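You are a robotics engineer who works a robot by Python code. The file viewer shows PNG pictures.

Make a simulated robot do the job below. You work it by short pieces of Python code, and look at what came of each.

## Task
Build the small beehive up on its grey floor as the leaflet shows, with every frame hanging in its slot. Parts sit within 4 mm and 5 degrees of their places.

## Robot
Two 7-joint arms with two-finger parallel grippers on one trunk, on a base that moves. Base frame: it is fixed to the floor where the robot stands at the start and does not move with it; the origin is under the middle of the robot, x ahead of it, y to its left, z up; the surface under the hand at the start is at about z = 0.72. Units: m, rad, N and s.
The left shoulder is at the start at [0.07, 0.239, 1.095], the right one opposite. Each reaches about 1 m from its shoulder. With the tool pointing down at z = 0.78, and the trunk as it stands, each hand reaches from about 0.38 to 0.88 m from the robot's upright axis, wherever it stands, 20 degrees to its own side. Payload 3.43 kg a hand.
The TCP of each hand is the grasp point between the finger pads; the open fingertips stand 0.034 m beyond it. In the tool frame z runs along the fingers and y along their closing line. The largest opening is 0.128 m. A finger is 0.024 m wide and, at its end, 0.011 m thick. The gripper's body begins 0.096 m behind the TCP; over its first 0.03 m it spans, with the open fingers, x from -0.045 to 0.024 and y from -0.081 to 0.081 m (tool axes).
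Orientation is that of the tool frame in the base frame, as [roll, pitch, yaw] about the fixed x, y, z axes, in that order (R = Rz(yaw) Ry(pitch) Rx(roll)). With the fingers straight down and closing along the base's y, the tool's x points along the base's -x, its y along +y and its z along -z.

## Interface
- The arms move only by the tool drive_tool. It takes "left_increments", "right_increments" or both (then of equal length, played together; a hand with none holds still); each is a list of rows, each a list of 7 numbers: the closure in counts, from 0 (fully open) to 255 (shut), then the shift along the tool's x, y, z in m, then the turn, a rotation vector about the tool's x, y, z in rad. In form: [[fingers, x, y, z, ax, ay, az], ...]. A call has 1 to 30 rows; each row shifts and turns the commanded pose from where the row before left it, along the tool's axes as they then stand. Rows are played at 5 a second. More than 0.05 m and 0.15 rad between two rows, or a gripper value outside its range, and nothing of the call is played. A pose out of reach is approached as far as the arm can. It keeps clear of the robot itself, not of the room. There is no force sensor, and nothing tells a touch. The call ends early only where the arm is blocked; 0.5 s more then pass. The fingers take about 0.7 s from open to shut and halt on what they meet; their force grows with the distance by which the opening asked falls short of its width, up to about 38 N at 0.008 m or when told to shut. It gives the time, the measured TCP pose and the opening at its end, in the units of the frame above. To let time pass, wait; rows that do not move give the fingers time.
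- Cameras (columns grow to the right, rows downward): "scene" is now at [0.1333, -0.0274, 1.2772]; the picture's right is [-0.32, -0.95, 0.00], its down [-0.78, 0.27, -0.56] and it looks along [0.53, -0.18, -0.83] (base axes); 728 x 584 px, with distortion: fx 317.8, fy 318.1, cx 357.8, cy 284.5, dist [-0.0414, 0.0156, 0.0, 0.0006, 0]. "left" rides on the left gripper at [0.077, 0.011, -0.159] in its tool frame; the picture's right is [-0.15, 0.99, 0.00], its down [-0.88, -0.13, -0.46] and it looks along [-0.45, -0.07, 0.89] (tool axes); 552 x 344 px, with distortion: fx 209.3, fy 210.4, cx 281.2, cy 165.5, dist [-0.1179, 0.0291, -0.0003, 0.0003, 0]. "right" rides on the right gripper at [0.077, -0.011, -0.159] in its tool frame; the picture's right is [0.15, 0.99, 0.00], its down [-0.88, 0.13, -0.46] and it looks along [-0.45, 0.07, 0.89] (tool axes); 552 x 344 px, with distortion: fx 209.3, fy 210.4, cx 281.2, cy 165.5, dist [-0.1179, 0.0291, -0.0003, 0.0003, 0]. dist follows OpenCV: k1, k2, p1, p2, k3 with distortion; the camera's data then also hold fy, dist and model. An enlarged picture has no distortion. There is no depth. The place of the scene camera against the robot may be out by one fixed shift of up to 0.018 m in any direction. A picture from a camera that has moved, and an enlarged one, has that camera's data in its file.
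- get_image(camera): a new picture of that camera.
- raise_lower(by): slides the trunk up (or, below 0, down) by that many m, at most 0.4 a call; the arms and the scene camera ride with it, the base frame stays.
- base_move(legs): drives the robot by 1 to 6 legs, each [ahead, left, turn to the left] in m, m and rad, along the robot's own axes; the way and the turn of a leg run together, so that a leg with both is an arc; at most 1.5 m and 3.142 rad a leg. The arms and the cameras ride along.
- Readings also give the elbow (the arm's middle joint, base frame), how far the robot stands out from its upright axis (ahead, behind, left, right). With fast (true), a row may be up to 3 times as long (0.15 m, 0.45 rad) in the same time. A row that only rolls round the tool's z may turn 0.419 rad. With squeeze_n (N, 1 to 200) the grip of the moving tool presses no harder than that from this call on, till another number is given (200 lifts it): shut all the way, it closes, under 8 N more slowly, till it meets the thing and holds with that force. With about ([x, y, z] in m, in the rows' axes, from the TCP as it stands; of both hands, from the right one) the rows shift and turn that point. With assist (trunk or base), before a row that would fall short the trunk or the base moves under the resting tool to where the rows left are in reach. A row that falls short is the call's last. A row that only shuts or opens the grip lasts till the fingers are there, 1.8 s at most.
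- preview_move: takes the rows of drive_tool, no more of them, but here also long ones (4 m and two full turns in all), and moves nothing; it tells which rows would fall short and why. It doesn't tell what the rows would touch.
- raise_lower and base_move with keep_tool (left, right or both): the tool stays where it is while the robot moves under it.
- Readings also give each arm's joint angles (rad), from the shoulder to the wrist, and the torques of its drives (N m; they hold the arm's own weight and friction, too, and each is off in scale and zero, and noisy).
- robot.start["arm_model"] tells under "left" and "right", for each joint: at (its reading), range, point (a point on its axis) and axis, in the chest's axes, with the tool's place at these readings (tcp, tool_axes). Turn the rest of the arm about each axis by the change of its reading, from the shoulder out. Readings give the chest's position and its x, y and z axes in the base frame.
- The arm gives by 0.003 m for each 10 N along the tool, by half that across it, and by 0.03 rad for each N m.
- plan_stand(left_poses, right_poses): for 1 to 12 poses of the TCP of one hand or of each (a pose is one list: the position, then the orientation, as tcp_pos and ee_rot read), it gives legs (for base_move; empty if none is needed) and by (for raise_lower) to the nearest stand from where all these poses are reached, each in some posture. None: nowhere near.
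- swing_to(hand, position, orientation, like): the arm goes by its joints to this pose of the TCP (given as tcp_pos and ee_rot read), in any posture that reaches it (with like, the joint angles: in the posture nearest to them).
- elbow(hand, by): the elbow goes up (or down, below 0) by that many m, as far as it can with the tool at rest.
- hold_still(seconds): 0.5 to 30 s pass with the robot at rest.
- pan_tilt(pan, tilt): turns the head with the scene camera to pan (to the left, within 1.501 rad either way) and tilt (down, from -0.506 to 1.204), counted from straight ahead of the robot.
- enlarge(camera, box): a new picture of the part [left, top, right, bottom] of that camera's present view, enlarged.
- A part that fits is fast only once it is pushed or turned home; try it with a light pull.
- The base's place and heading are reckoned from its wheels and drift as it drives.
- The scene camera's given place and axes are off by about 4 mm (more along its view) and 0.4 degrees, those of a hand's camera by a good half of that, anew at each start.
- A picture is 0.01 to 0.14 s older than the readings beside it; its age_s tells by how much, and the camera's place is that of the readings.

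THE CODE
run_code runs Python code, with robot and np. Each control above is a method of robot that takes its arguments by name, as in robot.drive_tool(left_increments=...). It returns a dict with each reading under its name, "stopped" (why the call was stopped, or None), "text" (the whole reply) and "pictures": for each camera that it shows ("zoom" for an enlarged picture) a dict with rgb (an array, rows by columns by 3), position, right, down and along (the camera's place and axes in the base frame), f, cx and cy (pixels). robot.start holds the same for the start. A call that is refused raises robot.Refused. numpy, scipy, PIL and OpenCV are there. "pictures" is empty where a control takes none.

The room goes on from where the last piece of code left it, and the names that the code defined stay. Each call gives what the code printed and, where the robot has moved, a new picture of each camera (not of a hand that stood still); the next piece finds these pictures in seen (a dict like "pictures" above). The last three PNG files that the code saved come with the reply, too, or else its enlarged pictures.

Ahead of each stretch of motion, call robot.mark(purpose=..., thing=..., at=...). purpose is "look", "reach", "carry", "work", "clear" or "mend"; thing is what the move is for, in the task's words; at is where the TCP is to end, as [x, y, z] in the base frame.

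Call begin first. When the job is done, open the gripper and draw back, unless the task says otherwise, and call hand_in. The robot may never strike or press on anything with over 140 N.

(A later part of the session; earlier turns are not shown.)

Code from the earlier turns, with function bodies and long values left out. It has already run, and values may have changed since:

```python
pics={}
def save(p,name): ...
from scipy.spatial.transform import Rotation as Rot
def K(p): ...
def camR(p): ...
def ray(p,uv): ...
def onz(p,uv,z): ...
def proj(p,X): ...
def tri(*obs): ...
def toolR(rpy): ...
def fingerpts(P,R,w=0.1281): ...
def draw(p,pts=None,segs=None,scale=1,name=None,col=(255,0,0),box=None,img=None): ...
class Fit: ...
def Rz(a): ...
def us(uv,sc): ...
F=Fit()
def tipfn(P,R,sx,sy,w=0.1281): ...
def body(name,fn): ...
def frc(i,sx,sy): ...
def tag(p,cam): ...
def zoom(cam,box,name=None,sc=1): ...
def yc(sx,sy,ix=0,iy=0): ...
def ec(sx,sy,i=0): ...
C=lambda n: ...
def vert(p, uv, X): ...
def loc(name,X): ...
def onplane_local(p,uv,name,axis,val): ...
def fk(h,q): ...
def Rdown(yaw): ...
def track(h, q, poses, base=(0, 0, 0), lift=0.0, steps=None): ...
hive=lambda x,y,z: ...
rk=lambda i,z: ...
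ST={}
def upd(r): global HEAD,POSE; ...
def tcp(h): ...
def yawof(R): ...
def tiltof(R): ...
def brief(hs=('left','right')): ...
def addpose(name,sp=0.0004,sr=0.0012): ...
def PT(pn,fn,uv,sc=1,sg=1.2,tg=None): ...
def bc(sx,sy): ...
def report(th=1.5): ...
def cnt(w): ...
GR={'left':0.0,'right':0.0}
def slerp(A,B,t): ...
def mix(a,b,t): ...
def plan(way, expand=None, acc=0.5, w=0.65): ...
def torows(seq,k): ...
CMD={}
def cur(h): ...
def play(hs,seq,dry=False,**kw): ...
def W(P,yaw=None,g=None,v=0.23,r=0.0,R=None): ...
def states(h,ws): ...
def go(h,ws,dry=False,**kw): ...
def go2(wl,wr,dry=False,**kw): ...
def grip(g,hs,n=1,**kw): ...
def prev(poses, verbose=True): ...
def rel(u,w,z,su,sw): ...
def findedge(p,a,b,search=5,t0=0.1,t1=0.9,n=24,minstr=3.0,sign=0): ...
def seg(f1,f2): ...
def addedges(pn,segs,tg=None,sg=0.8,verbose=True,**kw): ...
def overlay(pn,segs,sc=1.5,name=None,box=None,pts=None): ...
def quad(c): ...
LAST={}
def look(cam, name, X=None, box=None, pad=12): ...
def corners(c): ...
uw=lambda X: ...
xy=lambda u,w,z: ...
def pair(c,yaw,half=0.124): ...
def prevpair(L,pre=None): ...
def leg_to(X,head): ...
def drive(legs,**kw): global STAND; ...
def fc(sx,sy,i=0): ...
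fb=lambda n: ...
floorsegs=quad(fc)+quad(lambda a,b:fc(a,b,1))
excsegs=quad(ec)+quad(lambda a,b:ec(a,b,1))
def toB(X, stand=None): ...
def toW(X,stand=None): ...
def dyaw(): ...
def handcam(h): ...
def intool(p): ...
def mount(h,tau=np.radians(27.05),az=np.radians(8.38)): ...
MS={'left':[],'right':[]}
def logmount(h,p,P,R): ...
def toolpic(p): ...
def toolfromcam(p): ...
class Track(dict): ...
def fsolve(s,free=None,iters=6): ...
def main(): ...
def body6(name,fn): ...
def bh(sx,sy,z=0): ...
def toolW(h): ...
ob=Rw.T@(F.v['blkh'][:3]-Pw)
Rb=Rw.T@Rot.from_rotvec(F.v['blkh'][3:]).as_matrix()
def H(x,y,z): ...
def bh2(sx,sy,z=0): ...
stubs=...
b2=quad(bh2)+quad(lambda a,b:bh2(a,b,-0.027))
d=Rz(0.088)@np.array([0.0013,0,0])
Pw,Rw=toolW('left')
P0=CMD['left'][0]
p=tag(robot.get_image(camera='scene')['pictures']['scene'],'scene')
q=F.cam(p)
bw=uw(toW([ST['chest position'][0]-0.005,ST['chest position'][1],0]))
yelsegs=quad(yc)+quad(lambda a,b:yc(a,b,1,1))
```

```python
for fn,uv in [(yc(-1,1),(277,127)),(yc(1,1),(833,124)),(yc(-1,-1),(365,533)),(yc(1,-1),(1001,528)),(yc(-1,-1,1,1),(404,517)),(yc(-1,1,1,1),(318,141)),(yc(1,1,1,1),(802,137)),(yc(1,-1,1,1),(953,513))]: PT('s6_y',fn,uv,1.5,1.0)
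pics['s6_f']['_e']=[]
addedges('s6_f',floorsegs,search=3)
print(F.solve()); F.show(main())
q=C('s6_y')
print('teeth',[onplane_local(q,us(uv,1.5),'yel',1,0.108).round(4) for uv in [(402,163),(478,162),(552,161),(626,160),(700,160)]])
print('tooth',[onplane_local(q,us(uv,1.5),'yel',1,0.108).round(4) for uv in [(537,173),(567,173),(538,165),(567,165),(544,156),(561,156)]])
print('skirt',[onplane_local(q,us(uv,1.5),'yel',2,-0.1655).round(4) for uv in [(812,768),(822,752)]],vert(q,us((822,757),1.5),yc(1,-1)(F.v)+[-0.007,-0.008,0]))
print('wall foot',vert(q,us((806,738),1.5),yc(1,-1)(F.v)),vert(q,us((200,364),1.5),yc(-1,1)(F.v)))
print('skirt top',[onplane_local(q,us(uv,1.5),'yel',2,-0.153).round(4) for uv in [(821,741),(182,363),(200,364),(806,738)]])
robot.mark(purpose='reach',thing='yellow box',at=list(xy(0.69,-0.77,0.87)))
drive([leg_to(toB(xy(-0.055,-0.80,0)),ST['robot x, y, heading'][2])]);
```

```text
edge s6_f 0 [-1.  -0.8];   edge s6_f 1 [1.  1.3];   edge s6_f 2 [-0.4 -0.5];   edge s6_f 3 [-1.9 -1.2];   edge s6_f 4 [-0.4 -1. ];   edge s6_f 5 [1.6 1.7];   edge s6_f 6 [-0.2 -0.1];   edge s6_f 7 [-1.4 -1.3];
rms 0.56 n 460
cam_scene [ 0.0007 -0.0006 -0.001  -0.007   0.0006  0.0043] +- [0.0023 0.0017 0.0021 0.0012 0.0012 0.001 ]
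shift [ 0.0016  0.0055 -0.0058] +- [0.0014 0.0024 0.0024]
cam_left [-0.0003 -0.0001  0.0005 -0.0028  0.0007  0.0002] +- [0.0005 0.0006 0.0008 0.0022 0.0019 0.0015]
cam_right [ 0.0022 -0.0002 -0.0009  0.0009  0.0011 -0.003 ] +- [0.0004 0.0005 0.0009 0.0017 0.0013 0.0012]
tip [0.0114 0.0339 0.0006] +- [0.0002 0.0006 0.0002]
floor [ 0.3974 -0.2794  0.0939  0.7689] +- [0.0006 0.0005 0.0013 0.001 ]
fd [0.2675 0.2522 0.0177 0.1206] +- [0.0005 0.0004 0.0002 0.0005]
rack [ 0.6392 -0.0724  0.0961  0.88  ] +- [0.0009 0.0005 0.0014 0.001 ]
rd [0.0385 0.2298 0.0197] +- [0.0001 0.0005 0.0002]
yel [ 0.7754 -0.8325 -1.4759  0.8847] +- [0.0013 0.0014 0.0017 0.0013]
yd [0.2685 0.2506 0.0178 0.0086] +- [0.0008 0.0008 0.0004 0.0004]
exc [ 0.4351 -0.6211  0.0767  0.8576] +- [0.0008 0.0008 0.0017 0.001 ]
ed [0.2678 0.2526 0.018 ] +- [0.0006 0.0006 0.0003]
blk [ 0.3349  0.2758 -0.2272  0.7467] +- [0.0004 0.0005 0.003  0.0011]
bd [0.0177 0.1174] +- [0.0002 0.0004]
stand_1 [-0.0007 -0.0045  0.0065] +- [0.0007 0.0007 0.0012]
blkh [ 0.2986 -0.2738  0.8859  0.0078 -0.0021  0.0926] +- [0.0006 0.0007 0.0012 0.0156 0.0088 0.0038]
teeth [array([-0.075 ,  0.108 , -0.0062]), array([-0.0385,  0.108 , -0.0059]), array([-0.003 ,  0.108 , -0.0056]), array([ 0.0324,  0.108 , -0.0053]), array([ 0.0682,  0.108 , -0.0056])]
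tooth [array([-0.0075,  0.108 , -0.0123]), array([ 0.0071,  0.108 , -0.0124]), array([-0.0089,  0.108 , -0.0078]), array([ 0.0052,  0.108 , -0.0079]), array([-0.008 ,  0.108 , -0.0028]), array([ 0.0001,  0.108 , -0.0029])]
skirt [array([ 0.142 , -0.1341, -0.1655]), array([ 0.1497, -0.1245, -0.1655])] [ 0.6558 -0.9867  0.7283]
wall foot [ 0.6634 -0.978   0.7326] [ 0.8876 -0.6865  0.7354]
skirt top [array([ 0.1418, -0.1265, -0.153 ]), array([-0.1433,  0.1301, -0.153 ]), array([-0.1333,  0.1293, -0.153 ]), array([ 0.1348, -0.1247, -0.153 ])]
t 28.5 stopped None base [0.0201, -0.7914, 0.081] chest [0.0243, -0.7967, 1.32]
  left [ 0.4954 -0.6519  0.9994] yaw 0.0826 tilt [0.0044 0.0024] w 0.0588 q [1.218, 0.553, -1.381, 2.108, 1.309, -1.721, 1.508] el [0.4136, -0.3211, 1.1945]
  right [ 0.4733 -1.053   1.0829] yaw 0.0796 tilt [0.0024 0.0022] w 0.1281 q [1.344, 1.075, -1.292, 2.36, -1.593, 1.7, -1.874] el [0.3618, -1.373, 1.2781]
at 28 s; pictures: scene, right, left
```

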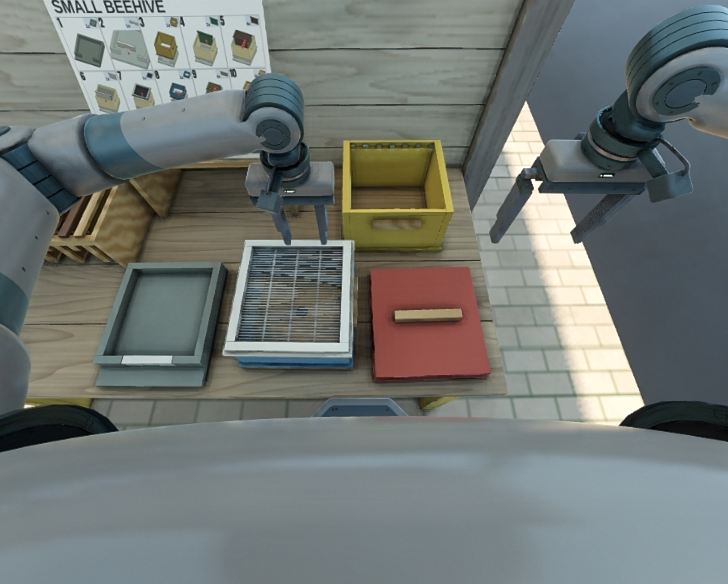

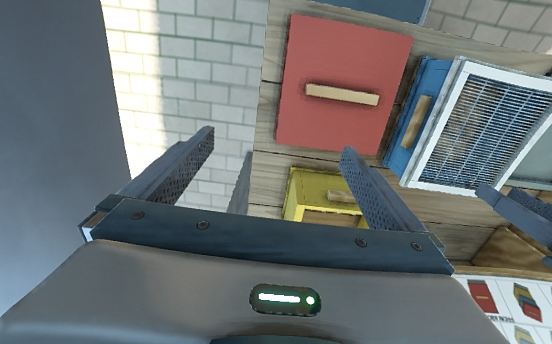

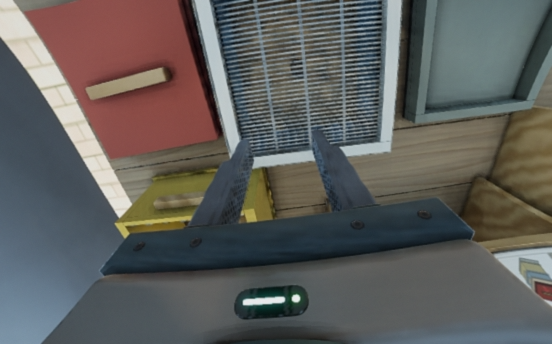

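```python
look('scene','s7_y',box=[325,130,475,260]); overlay('s7_y',yelsegs,1.6)
look('scene','s7_st',box=[90,230,370,395]); overlay('s7_st',floorsegs+excsegs,1.7)
look('scene','s7_roof',box=[345,255,505,395]); overlay('s7_roof',[],1.5)
look('right','r4_roof',box=[260,0,470,200]);look('right','r4_st',box=[370,30,552,200]);look('left','l5_st',box=[180,0,470,180]);look('left','l5_roof',box=[10,0,240,170]);
```

```text
at 28 s; pictures: s7_y.png, s7_st.png, s7_roof.png
```

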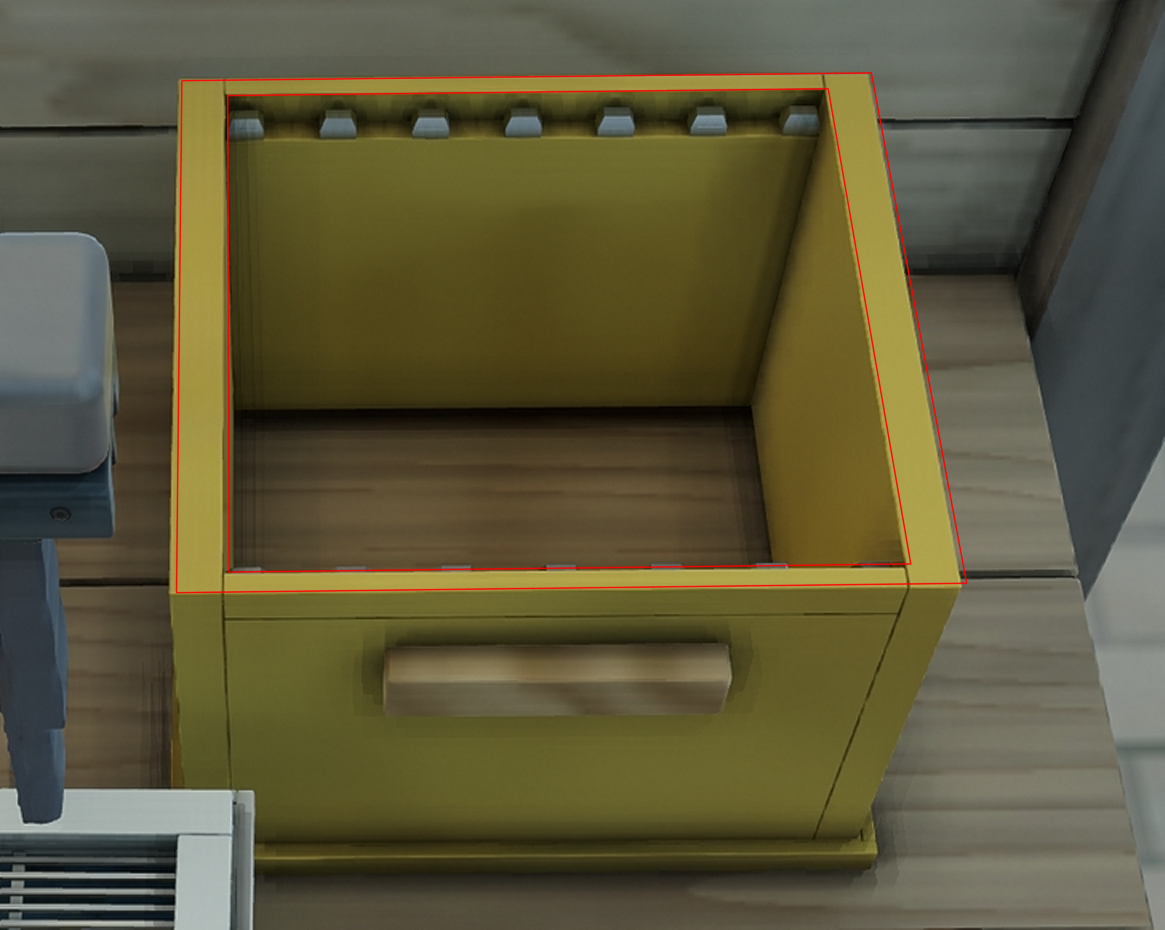

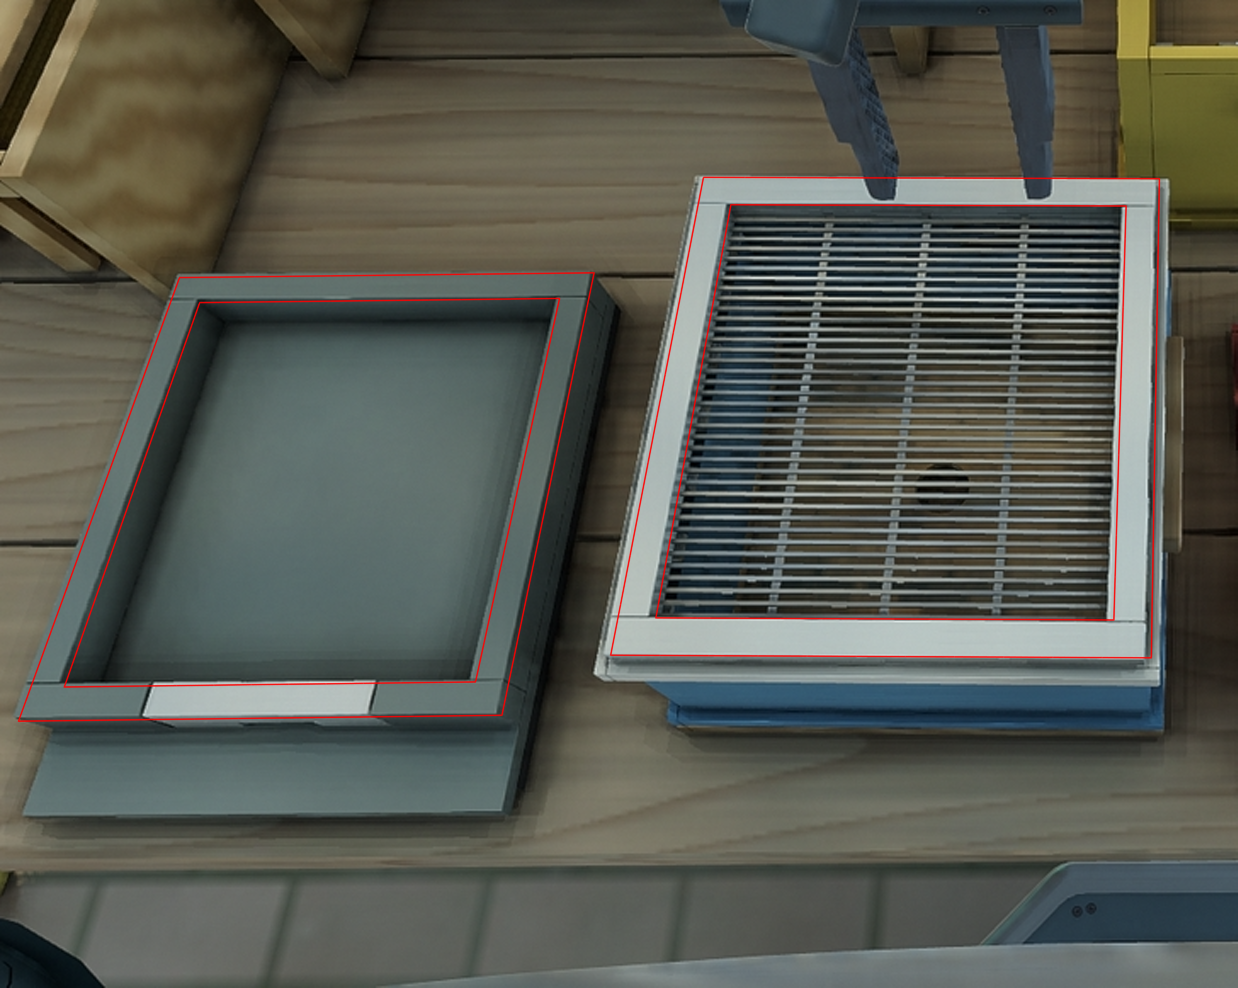

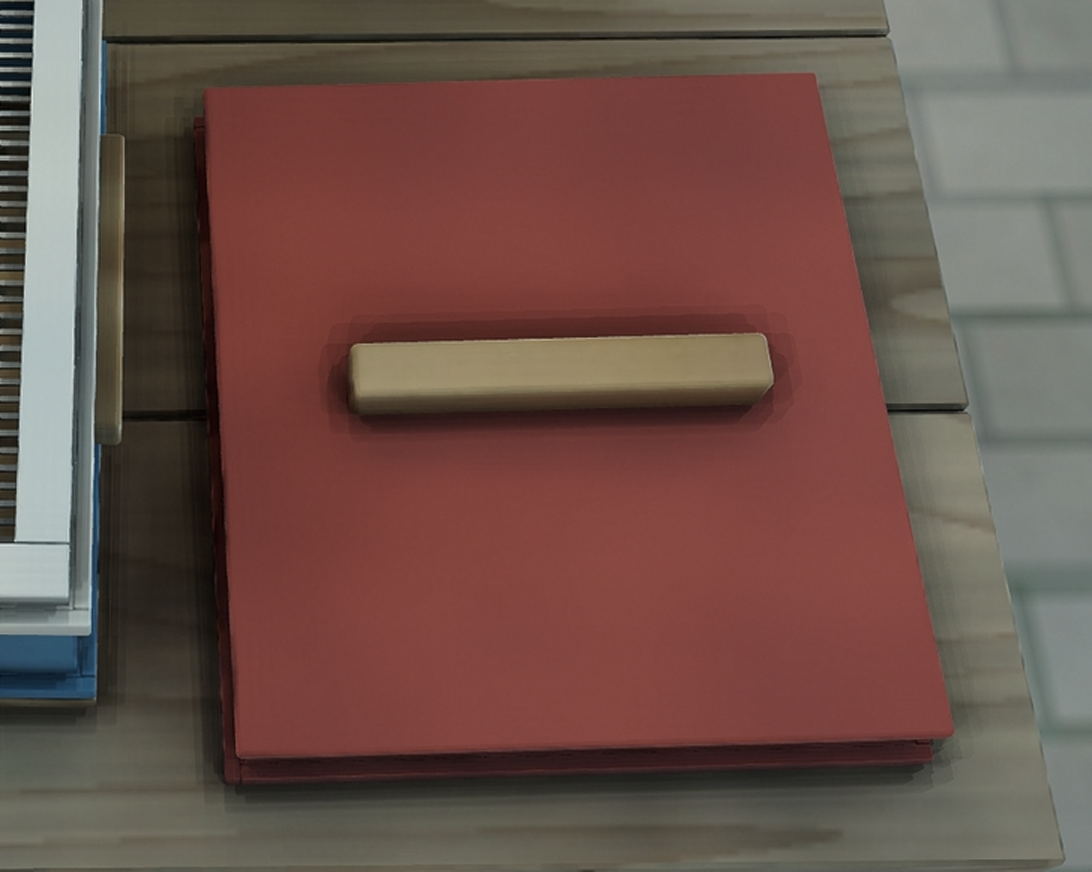

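```python
addedges('s7_y',yelsegs,search=6,verbose=False)
for fn,uv in [(ec(1,1),(700,177)),(ec(1,-1),(1157,179)),(ec(1,1,1),(727,204)),(ec(1,-1,1),(1121,206)),(ec(-1,1,1),(651,617)),(ec(-1,-1,1),(1108,621)),(ec(-1,1),(605,655)),(ec(-1,-1),(1146,658)),
 (fc(1,1),(178,274)),(fc(1,-1),(592,272)),(fc(1,1,1),(197,299)),(fc(1,-1,1),(556,297)),(fc(-1,1,1),(62,683)),(fc(-1,-1,1),(472,679)),(fc(-1,-1),(498,713)),(fc(-1,1),(15,717))]: PT('s7_st',fn,uv,1.7,1.0)
print(F.solve()); F.show(['stand_2','yel','yd','floor','exc'])
overlay('r4_roof',[],2);overlay('l5_roof',[],2);overlay('r4_st',excsegs,2)
```

```text
rms 0.55 n 508
stand_2 [-0.0012 -0.0069  0.0104] +- [0.0014 0.0014 0.0017]
yel [ 0.7748 -0.8315 -1.4755  0.8853] +- [0.0012 0.0011 0.0014 0.0011]
yd [0.2681 0.2505 0.0178 0.0085] +- [0.0006 0.0006 0.0002 0.0003]
floor [ 0.3975 -0.2794  0.0943  0.7688] +- [0.0005 0.0005 0.0013 0.001 ]
exc [ 0.4352 -0.6211  0.0775  0.8576] +- [0.0008 0.0008 0.0015 0.001 ]
at 28 s; pictures: r4_roof.png, l5_roof.png, r4_st.png
```

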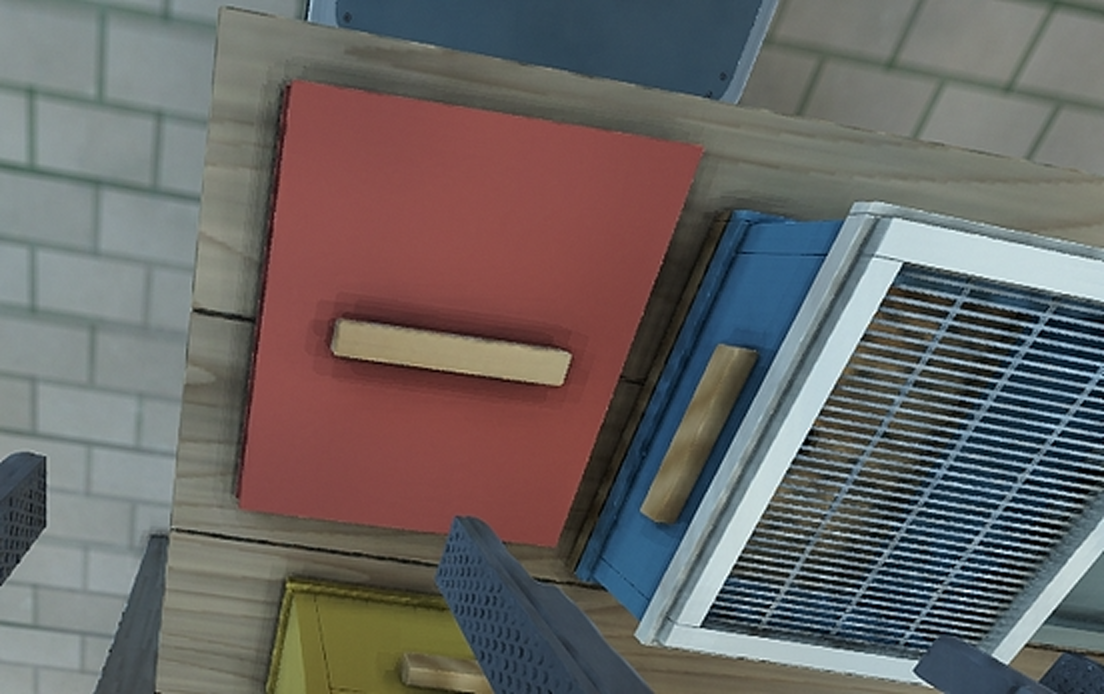

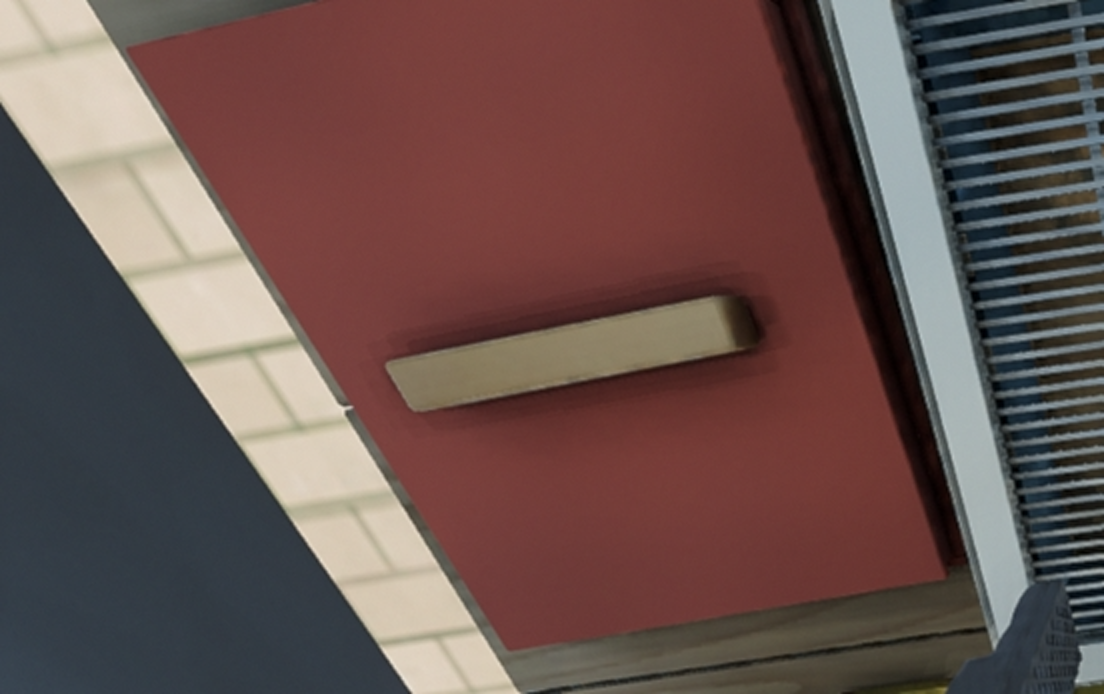

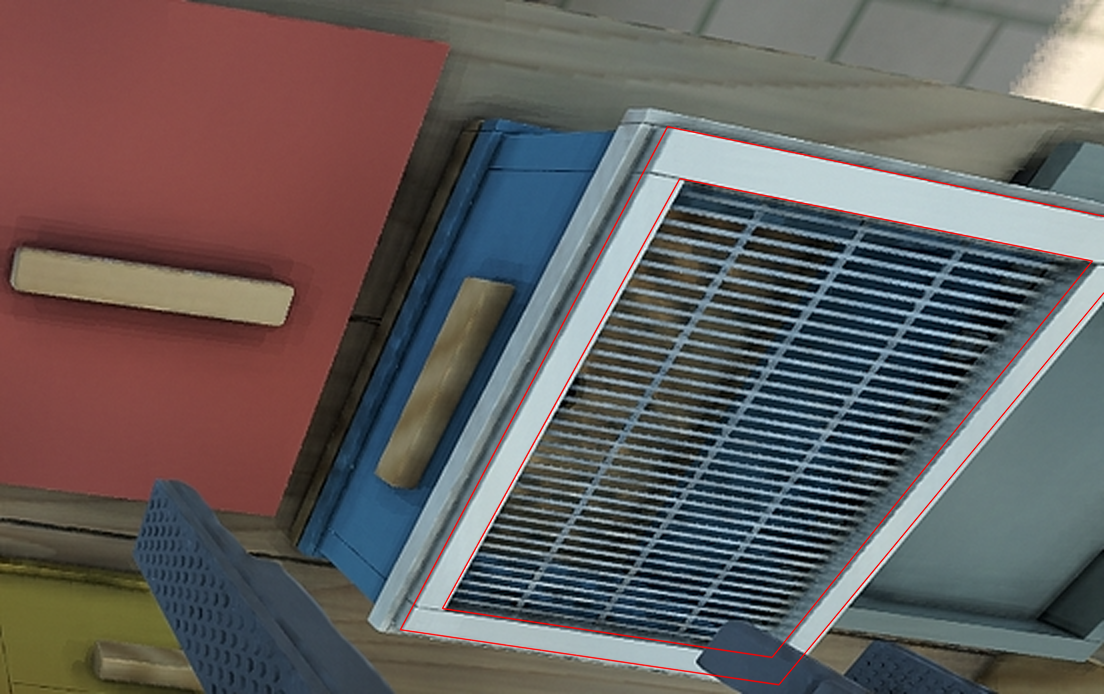

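```python
F.add('roof',[0.445,-0.94,0.11,0.765]); F.add('rfd',[0.275,0.26,0.15,0.02,0.018])
def rc(sx,sy): return body('roof',lambda v:[sx*v['rfd'][0]/2,sy*v['rfd'][1]/2,0])
def rh(sx,sy): return body('roof',lambda v:[sx*v['rfd'][3]/2,sy*v['rfd'][2]/2,v['rfd'][4]])
for s,uv in [((1,1),(205,89)),((1,-1),(815,73)),((-1,-1),(954,734)),((-1,1),(238,756))]: PT('s7_roof',rc(*s),uv,1.5,1.2)
for s,uv in [((1,1),(352,345)),((1,-1),(766,334)),((-1,-1),(773,386))]: PT('s7_roof',rh(*s),uv,1.5,2.5)
for s,uv in [((-1,-1),(291,81)),((-1,1),(704,147)),((1,1),(556,547)),((1,-1),(240,508))]: PT('r4_roof',rc(*s),uv,2,1.0)
for s,uv in [((-1,-1),(336,319)),((-1,1),(573,353)),((1,1),(563,386)),((1,-1),(331,355))]: PT('r4_roof',rh(*s),uv,2,2)
for s,uv in [((-1,-1),(127,48)),((1,-1),(507,651)),((1,1),(946,578))]: PT('l5_roof',rc(*s),uv,2,1.0)
for s,uv in [((-1,-1),(386,361)),((1,-1),(414,412)),((-1,1),(721,296)),((1,1),(738,350))]: PT('l5_roof',rh(*s),uv,2,2)
for fn,uv in [(ec(-1,-1),(671,126)),(ec(-1,-1,1),(684,179)),(ec(1,-1,1),(446,608)),(ec(1,-1),(403,631)),(ec(-1,1,1),(1094,263))]: PT('r4_st',fn,uv,2,1.0)
addedges('l5_st',excsegs[4:]+[(s,{}) for s in floorsegs[:2]],search=3,verbose=False)
print(F.solve()); F.show(['stand_2','yel','yd','floor','exc','roof','rfd','cam_left','cam_right']); report(2)
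def O(name,x,y,z): v=F.v[name]; return np.array([v[0],v[1],v[3]])+Rz(v[2])@np.array([x,y,z])
hw=F.v['yd'][0]/2-F.v['yd'][2]/2; yy=F.v['yel'][2]+np.pi/2-dyaw()
PL=toB(O('yel',-hw,0,0));PR=toB(O('yel',hw,0,0)); print(hw,PL,PR,yy)
for h in('left','right'):
    LAST[h]=tag(robot.get_image(camera=h)['pictures'][h],h); logmount(h,LAST[h],*tcp(h)); CMD[h]=toolfromcam(LAST[h])
up=lambda z:np.array([0,0,z])
wl=[W(PL+[-0.10,0.0,0.115],yy,cnt(0.055),r=0.08),W(PL+up(0.06),yy,cnt(0.05))]
wr=[W(PR+[-0.10,-0.02,0.135],yy,cnt(0.07)),W(PR+up(0.06),yy,cnt(0.05))]
go2(wl,wr,dry=True);
```

```text
rms 0.54 n 572
stand_2 [-0.0015 -0.0068  0.0104] +- [0.001  0.001  0.0014]
yel [ 0.7744 -0.831  -1.4755  0.8858] +- [0.0011 0.001  0.0014 0.001 ]
yd [0.268  0.2504 0.0178 0.0085] +- [0.0005 0.0006 0.0002 0.0003]
floor [ 0.3975 -0.2793  0.0943  0.7689] +- [0.0005 0.0005 0.0012 0.0009]
exc [ 0.435  -0.6208  0.0771  0.858 ] +- [0.0008 0.0007 0.0014 0.0009]
roof [ 0.4345 -0.9315  0.1135  0.7627] +- [0.0011 0.0011 0.002  0.0014]
rfd [0.2752 0.2596 0.1601 0.0215 0.0227] +- [0.0008 0.0008 0.0012 0.0011 0.0012]
cam_left [-0.0005  0.0001  0.0006 -0.0018  0.0018  0.0008] +- [0.0004 0.0005 0.0008 0.0018 0.0015 0.0013]
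cam_right [ 0.0022 -0.0001 -0.0008  0.0012  0.0007 -0.0031] +- [0.0004 0.0005 0.0008 0.0016 0.0011 0.0011]
0.12508953091525404 [ 0.7596 -0.7034  0.8858] [ 0.7808 -0.9527  0.8858] 0.0849050693893469
11 rows: every row is in reach
at 28 s; pictures: scene
```

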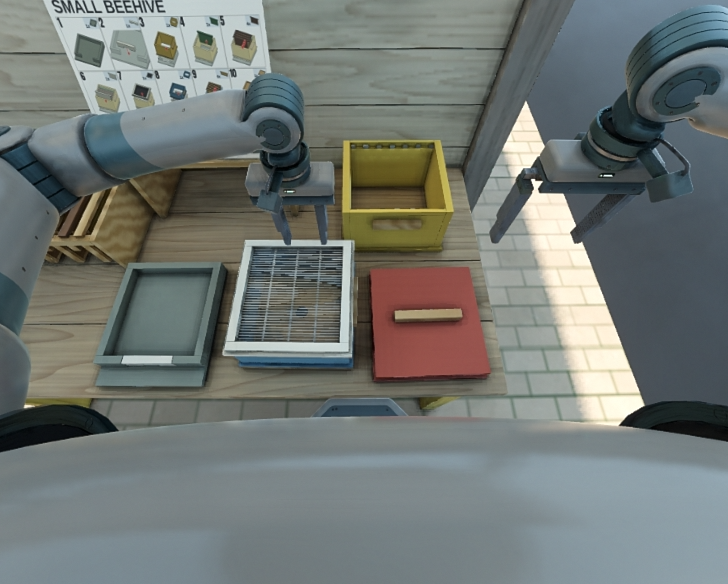

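```python
go2(wl,wr); brief()
look('left','l6_y',box=[60,0,420,226]);look('right','r5_y',box=[140,0,500,226]);look('scene','s8_y',box=[310,100,480,260])
for h in('left','right'):
    LAST[h]=pics['l6_y' if h=='left' else 'r5_y']; logmount(h,LAST[h],*tcp(h)); print(loc('yel',toolW(h)[0]))
overlay('l6_y',yelsegs,2);overlay('r5_y',yelsegs,2);overlay('s8_y',yelsegs,1.4)
```

```text
left 11 rows; err [0.3265 2.518  0.8454] mm [ 0.0013  0.0031 -0.0013] w 0.0499 t 32.2
  right 11 rows; err [-1.0895  0.6959 -0.3546] mm [ 0.0037 -0.0017 -0.0023] w 0.0511 t 32.2
t 32.2 stopped None base [0.0201, -0.7913, 0.081] chest [0.0262, -0.7957, 1.3208]
  left [ 0.7599 -0.7009  0.9466] yaw 0.0836 tilt [0.0013 0.0031] w 0.0499 q [1.299, 0.108, -1.391, 0.929, 1.265, -1.525, 0.806] el [0.4822, -0.5043, 1.2107]
  right [ 0.7797 -0.952   0.9454] yaw 0.0826 tilt [ 0.0037 -0.0017] w 0.0511 q [1.293, 0.456, -1.407, 1.131, -1.817, 1.496, -2.477] el [0.503, -1.1588, 1.2173]
[-0.1266  0.0012  0.0611]
[ 0.1244 -0.0006  0.0596]
at 32 s; pictures: scene, right, left, l6_y.png, r5_y.png, s8_y.png
```

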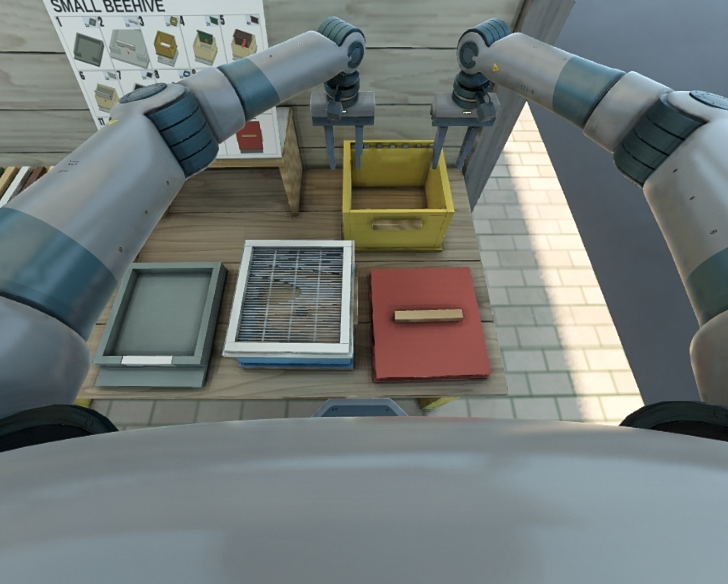

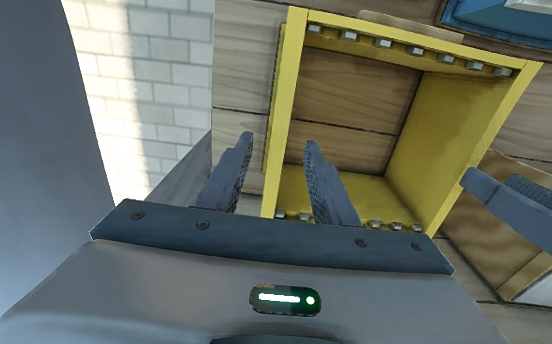

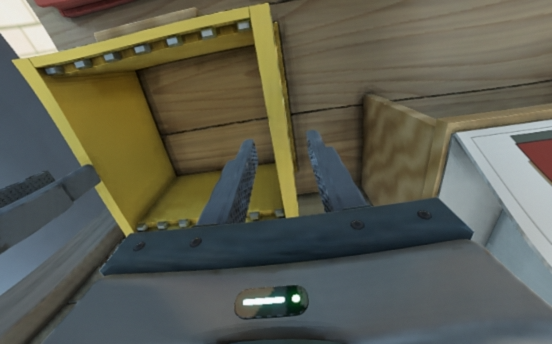

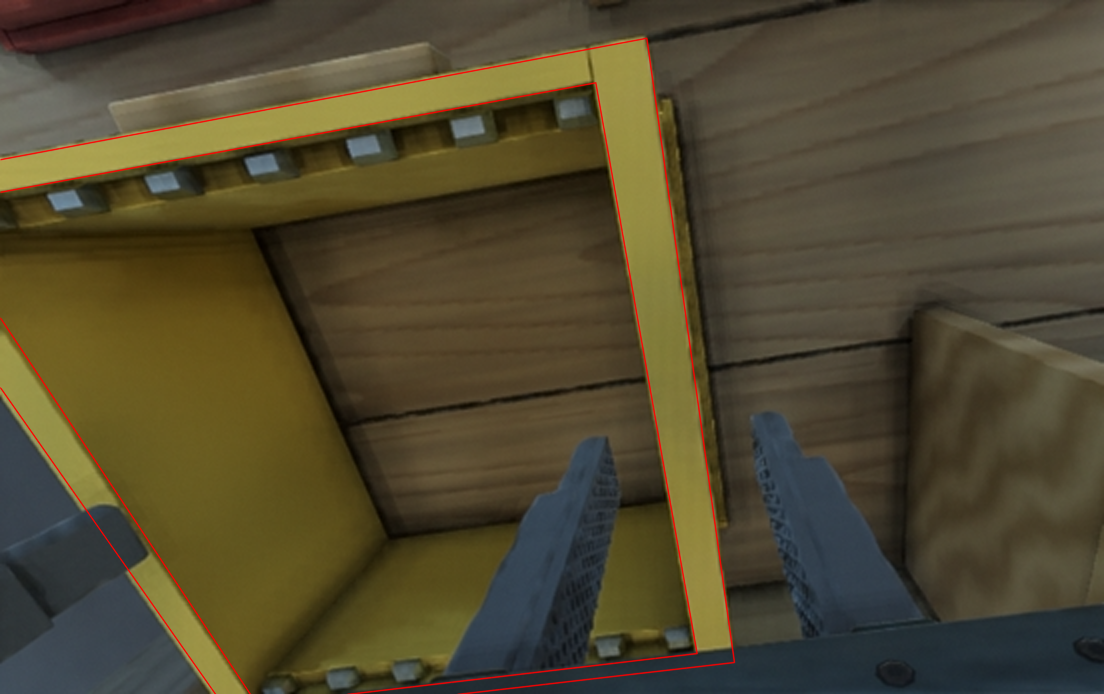

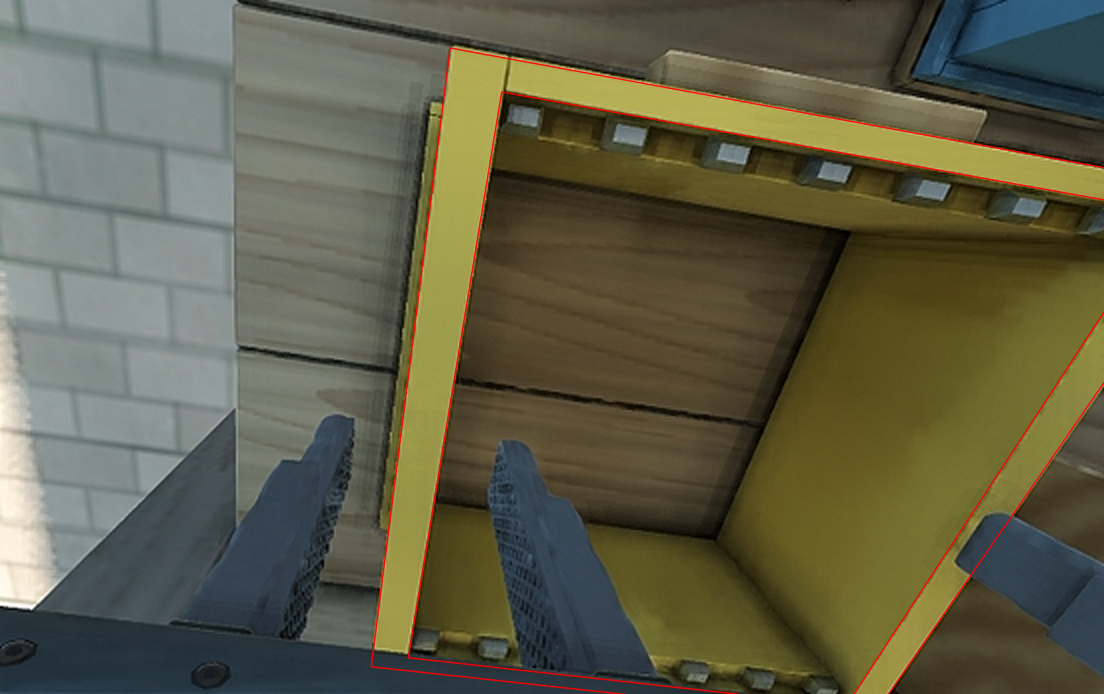

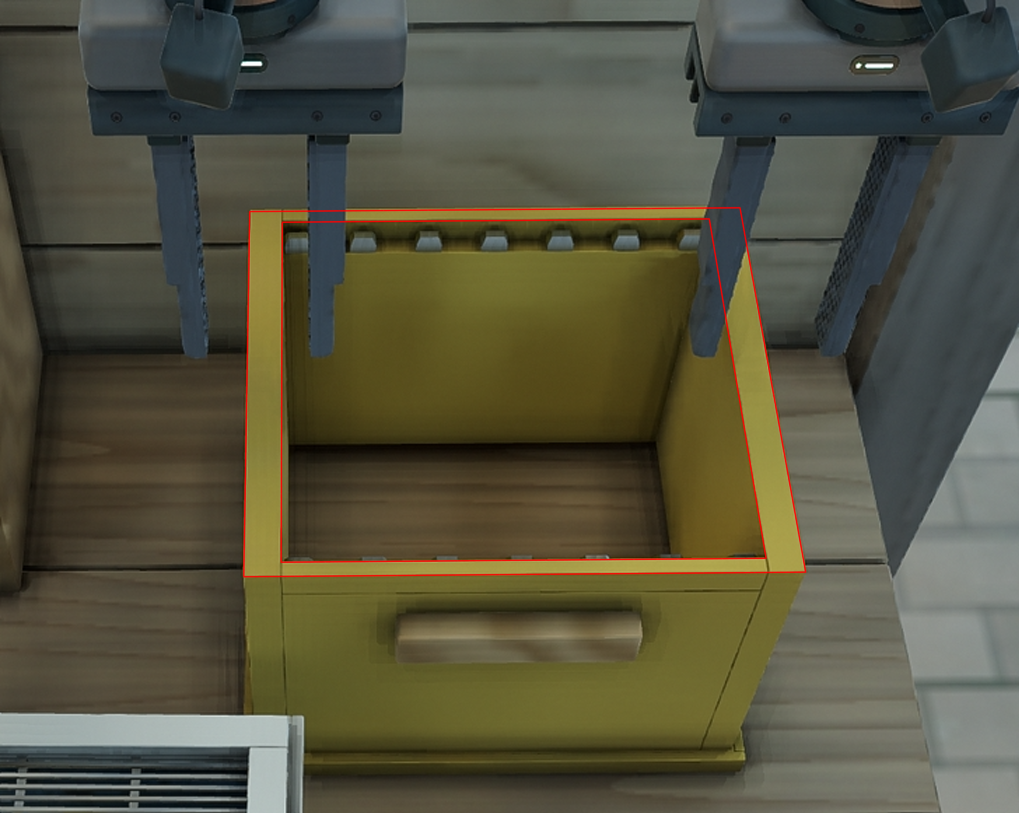

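```python
ys=yelsegs
addedges('l6_y',[ys[1],ys[2],ys[5],ys[6]],search=3,t1=0.8,verbose=False); addedges('r5_y',[ys[0],ys[1],ys[4],ys[5]],search=3,t1=0.8,verbose=False); addedges('s8_y',ys,search=3,verbose=False)
F.add('td',[0.0355,0.112,-0.004])
def tooth(name,k,sy): return body(name,lambda v:[k*v['td'][0],sy*v['td'][1],v['td'][2]])
for k,uv in zip(range(-3,3),[(573,108),(468,127),(364,147),(261,164),(162,183),(64,201)]): PT('l6_y',tooth('yel',k,-1),uv,2,1.0)
for k,uv in zip(range(3,-3,-1),[(523,119),(626,135),(730,154),(830,172),(929,189),(1025,206)]): PT('r5_y',tooth('yel',k,-1),uv,2,1.0)
print(F.solve()); F.show(['stand_2','yel','yd','td','floor','cam_left','cam_right']); report(2)
for n,uv,s in [('l6_y',(254,230),(1,-1)),('l6_y',(387,538),(1,1)),('r5_y',(851,233),(-1,-1)),('r5_y',(717,541),(-1,1))]:
    print('inner foot',loc('yel',vert(C(n),us(uv,2),O('yel',s[0]*0.1162,s[1]*0.1075,0))))
print('skirt',[onplane_local(C(n),us(uv,2),'yel',2,-0.153) for n,uv in [('l6_y',(672,97)),('r5_y',(430,101)),('r5_y',(380,528)),('l6_y',(729,526))]])
print(np.array(MS['left']).mean(0),np.array(MS['right']).mean(0))
def tocmd(h,Pw,yaw):
    # commanded pose that brings the tool to Pw (world), allowing for the present offset between command and tool
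    Pt,Rt=toolfromcam(LAST[h]); Pm,Rm=tcp(h); Pt=(2*Pt+Pm)/3; dy=(2*yawof(Rt)+yawof(Rm))/3-yawof(CMD[h][1])
    return toB(Pw)-(Pt-CMD[h][0]), yaw-dyaw()-dy
hw=F.v['yd'][0]/2-F.v['yd'][2]/2; yw=F.v['yel'][2]+np.pi/2
a=tocmd('left',O('yel',-hw,0,-0.015),yw); b=tocmd('right',O('yel',hw,0,-0.015),yw)
go2([W(*a,cnt(0.035),v=0.15)],[W(*b,cnt(0.035))])
grip(255,['left','right'],squeeze_n=200); brief()
```

```text
rms 0.53 n 628
stand_2 [-0.0017 -0.0068  0.0108] +- [0.0009 0.0009 0.0011]
yel [ 0.7742 -0.831  -1.4757  0.8859] +- [0.001  0.0008 0.0013 0.0009]
yd [0.268  0.2506 0.0179 0.0087] +- [0.0004 0.0005 0.0002 0.0002]
td [ 0.0359  0.1116 -0.0051] +- [0.0001 0.0004 0.0008]
floor [ 0.3974 -0.2792  0.0941  0.7689] +- [0.0005 0.0005 0.0012 0.0009]
cam_left [-0.0006 -0.      0.0008 -0.002   0.0023  0.0015] +- [0.0004 0.0005 0.0008 0.0018 0.0014 0.0012]
cam_right [ 0.0022 -0.     -0.001   0.0014  0.0009 -0.0031] +- [0.0004 0.0005 0.0008 0.0015 0.001  0.0011]
inner foot [ 0.1163 -0.1064 -0.1614]
inner foot [ 0.1166  0.107  -0.1585]
inner foot [-0.1164 -0.106  -0.1568]
inner foot [-0.1157  0.1081 -0.1557]
skirt [array([-0.1414, -0.133 , -0.153 ]), array([ 0.141 , -0.1331, -0.153 ]), array([ 0.1401,  0.1322, -0.153 ]), array([-0.1426,  0.1325, -0.153 ])]
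[-0.0003  0.0002 -0.0002  0.0001 -0.0024  0.0017] [-0.0002 -0.0002 -0.0005 -0.0004 -0.0013  0.0003]
  left 5 rows; err [-0.1993  2.2245  1.4251] mm [ 0.0048 -0.0026  0.001 ] w 0.0358 t 33.7
  right 5 rows; err [-2.1208  0.1158 -0.9375] mm [-0.0059  0.0035  0.0019] w 0.036 t 33.7
  grip [0.0175, 0.0179] None
t 34.6 stopped None base [0.02, -0.7913, 0.081] chest [0.0259, -0.7957, 1.3208]
  left [ 0.7584 -0.7037  0.8711] yaw 0.0856 tilt [-0.0003 -0.003 ] w 0.0175 q [1.204, 0.058, -1.401, 0.798, 1.203, -1.414, 0.742] el [0.4698, -0.527, 1.1717]
  right [ 0.7789 -0.9529  0.8702] yaw 0.0876 tilt [0.0005 0.001 ] w 0.0179 q [1.21, 0.407, -1.435, 1.007, -1.85, 1.386, -2.541] el [0.4988, -1.1353, 1.1835]
at 35 s; pictures: scene, right, left
```

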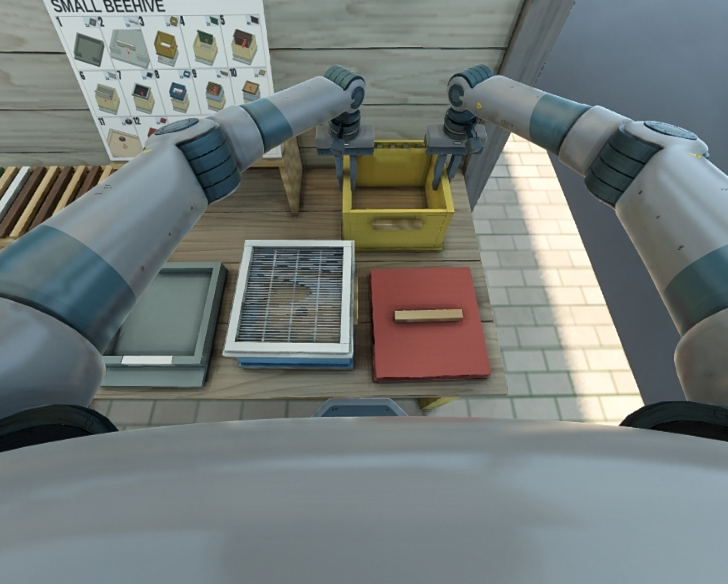

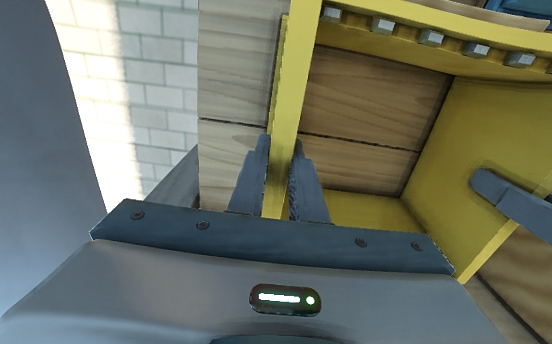

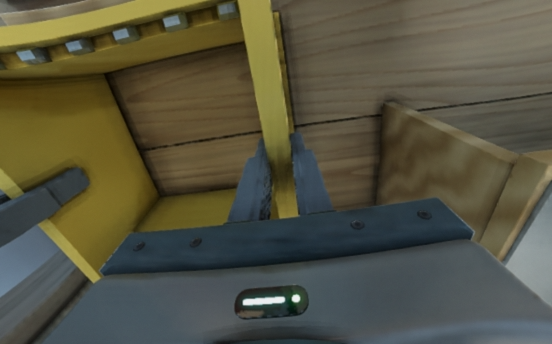

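```python
src5='''
def held():
    (a,A),(b,B)=CMD['left'],CMD['right']; c=(a+b)/2; d=a-b; yaw=np.arctan2(-d[0],d[1]); return c,yaw
def carry(ws,dry=False,**kw):
    c,yaw=held(); R0=Rz(yaw); relp=[(R0.T@(CMD[h][0]-c),R0.T@CMD[h][1],GR[h]) for h in('left','right')]
    ex=lambda s:[(s[0][0]+s[0][1]@p,s[0][1]@R,g) for p,R,g in relp]
    way=[([(c,R0,0)],0,0)]
    for P,y,v,r in ws:
        R=way[-1][0][0][1] if y is None else (Rz(y) if np.isscalar(y) else y); way.append(([(np.array(P,float),R,0)],v,r))
    return play(['left','right'],plan(way,ex,acc=0.35,w=0.55),dry,**kw)
def robf(x,y,z):
    ax=np.array(ST['chest axes'])[0]; h=np.arctan2(ax[1],ax[0]); c=np.array(ST['chest position']); return np.array([c[0],c[1],0])+Rz(h)@np.array([x-0.005,y,z])
'''
exec(src5)
for h in('left','right'):
    LAST[h]=tag(seen[h],h); logmount(h,LAST[h],*tcp(h)); print(loc('yel',toolW(h)[0]),yawof(toolW(h)[1])-F.v['yel'][2]-np.pi/2)
c,y0=held(); print(c,y0)
ws=[(c+up(0.18),None,0.16,0.035),(c+up(0.18)+Rz(y0)@np.array([-0.09,0.015,0]),None,0.2,0.05),(robf(0.445,-0.035,c[2]+0.18),y0-np.pi/2,0.2,0)]
carry(ws,dry=True);
```

```text
[-0.1256 -0.     -0.0152] 0.0019875618662581473
[ 0.1245 -0.0009 -0.0145] 0.003030139030794299
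[ 0.77   -0.8294  0.8706] 0.09136728119974397
27 rows: every row is in reach
at 35 s; pictures: scene
```

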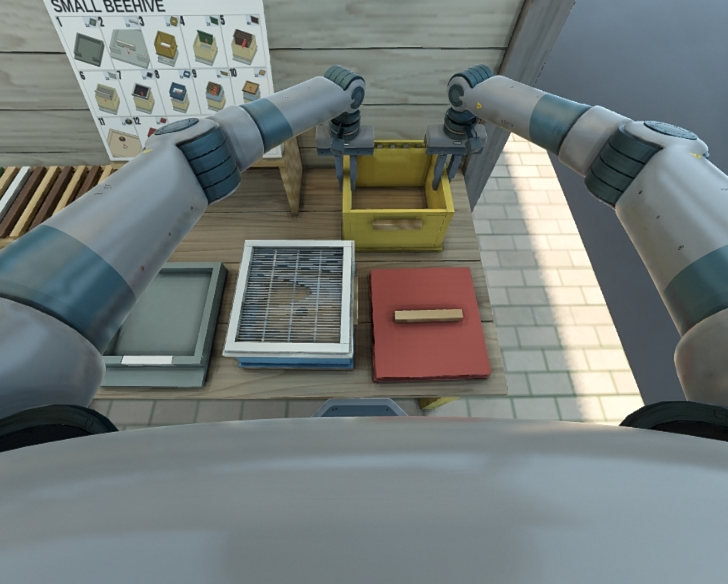

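```python
def best(h):
    Pt,Rt=toolfromcam(LAST[h]); Pm,Rm=tcp(h); return (2*Pt+Pm)/3,slerp(Rt,Rm,1/3)
for h in('left','right'):
    P,R=best(h); CMD[h]=(P,Rdown(yawof(R)))
c,y0=held(); print(c,y0,np.linalg.norm(CMD['left'][0]-CMD['right'][0]))
ws=[(c+up(0.18),None,0.16,0.035),(c+up(0.18)+Rz(y0)@np.array([-0.09,0.015,0]),None,0.2,0.05),(robf(0.445,-0.035,c[2]+0.18),y0-np.pi/2,0.2,0)]
robot.mark(purpose='carry',thing='yellow box',at=list(H(0.125,0,0.915)))
carry(ws); brief()
```

```text
[ 0.7692 -0.8279  0.8709] 0.08126619106979091 0.2501047664957512
  left 27 rows; err [-0.6283  0.9292 -1.6197] mm [-0.0053  0.0032 -0.0009] w 0.0175 t 40.4
  right 27 rows; err [ 0.051  -0.4681  0.3166] mm [ 0.0009  0.0017 -0.0012] w 0.0179 t 40.4
t 40.4 stopped None base [0.0201, -0.7913, 0.081] chest [0.0253, -0.7935, 1.3219]
  left [ 0.5913 -0.7836  1.0492] yaw -1.4856 tilt [-0.0053  0.0032] w 0.0175 q [1.396, 0.202, -1.424, 1.665, 1.408, -1.689, -0.126] el [0.4836, -0.4628, 1.254]
  right [ 0.3427 -0.8053  1.0513] yaw -1.4846 tilt [0.0009 0.0017] w 0.0179 q [1.389, 0.281, -1.524, 2.485, -1.682, 1.707, 0.618] el [0.525, -1.0798, 1.2475]
at 40 s; pictures: scene, right, left
```

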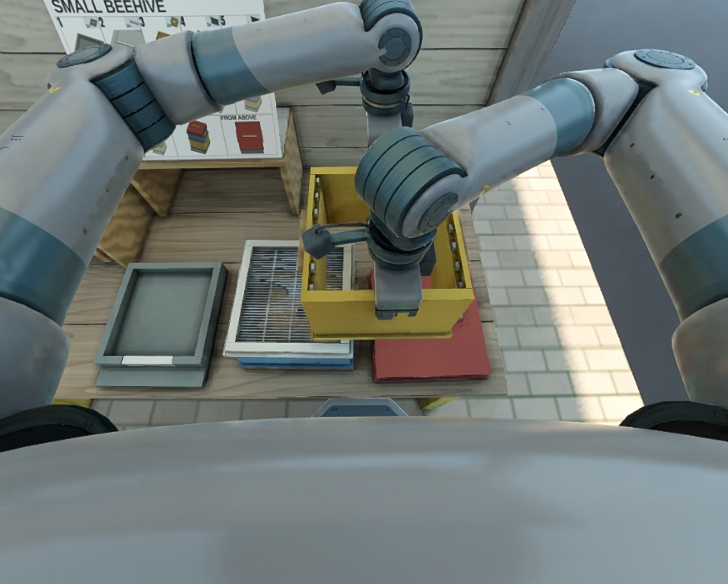

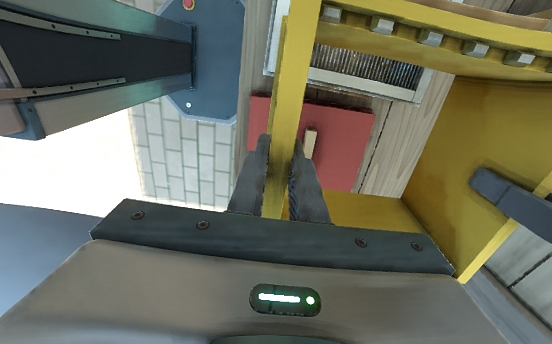

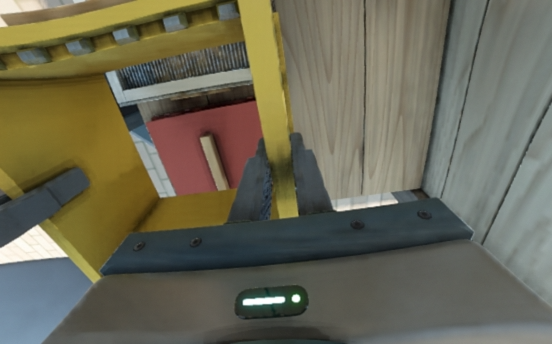

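```python
drive([leg_to(toB(xy(-0.075,-0.28,0)),ST['robot x, y, heading'][2])]);
```

```text
t 43.9 stopped None base [-0.0427, -0.2814, 0.083] chest [-0.0388, -0.2808, 1.3205]
  left [ 0.5276 -0.2727  1.049 ] yaw -1.4916 tilt [-0.0063  0.0031] w 0.0175 q [1.396, 0.202, -1.426, 1.665, 1.408, -1.689, -0.127] el [0.42, 0.0482, 1.2518]
  right [ 0.278  -0.2933  1.0509] yaw -1.4906 tilt [-0.0003  0.0036] w 0.0179 q [1.389, 0.279, -1.524, 2.485, -1.684, 1.707, 0.62] el [0.4601, -0.5683, 1.2452]
at 44 s; pictures: scene, right, left
```

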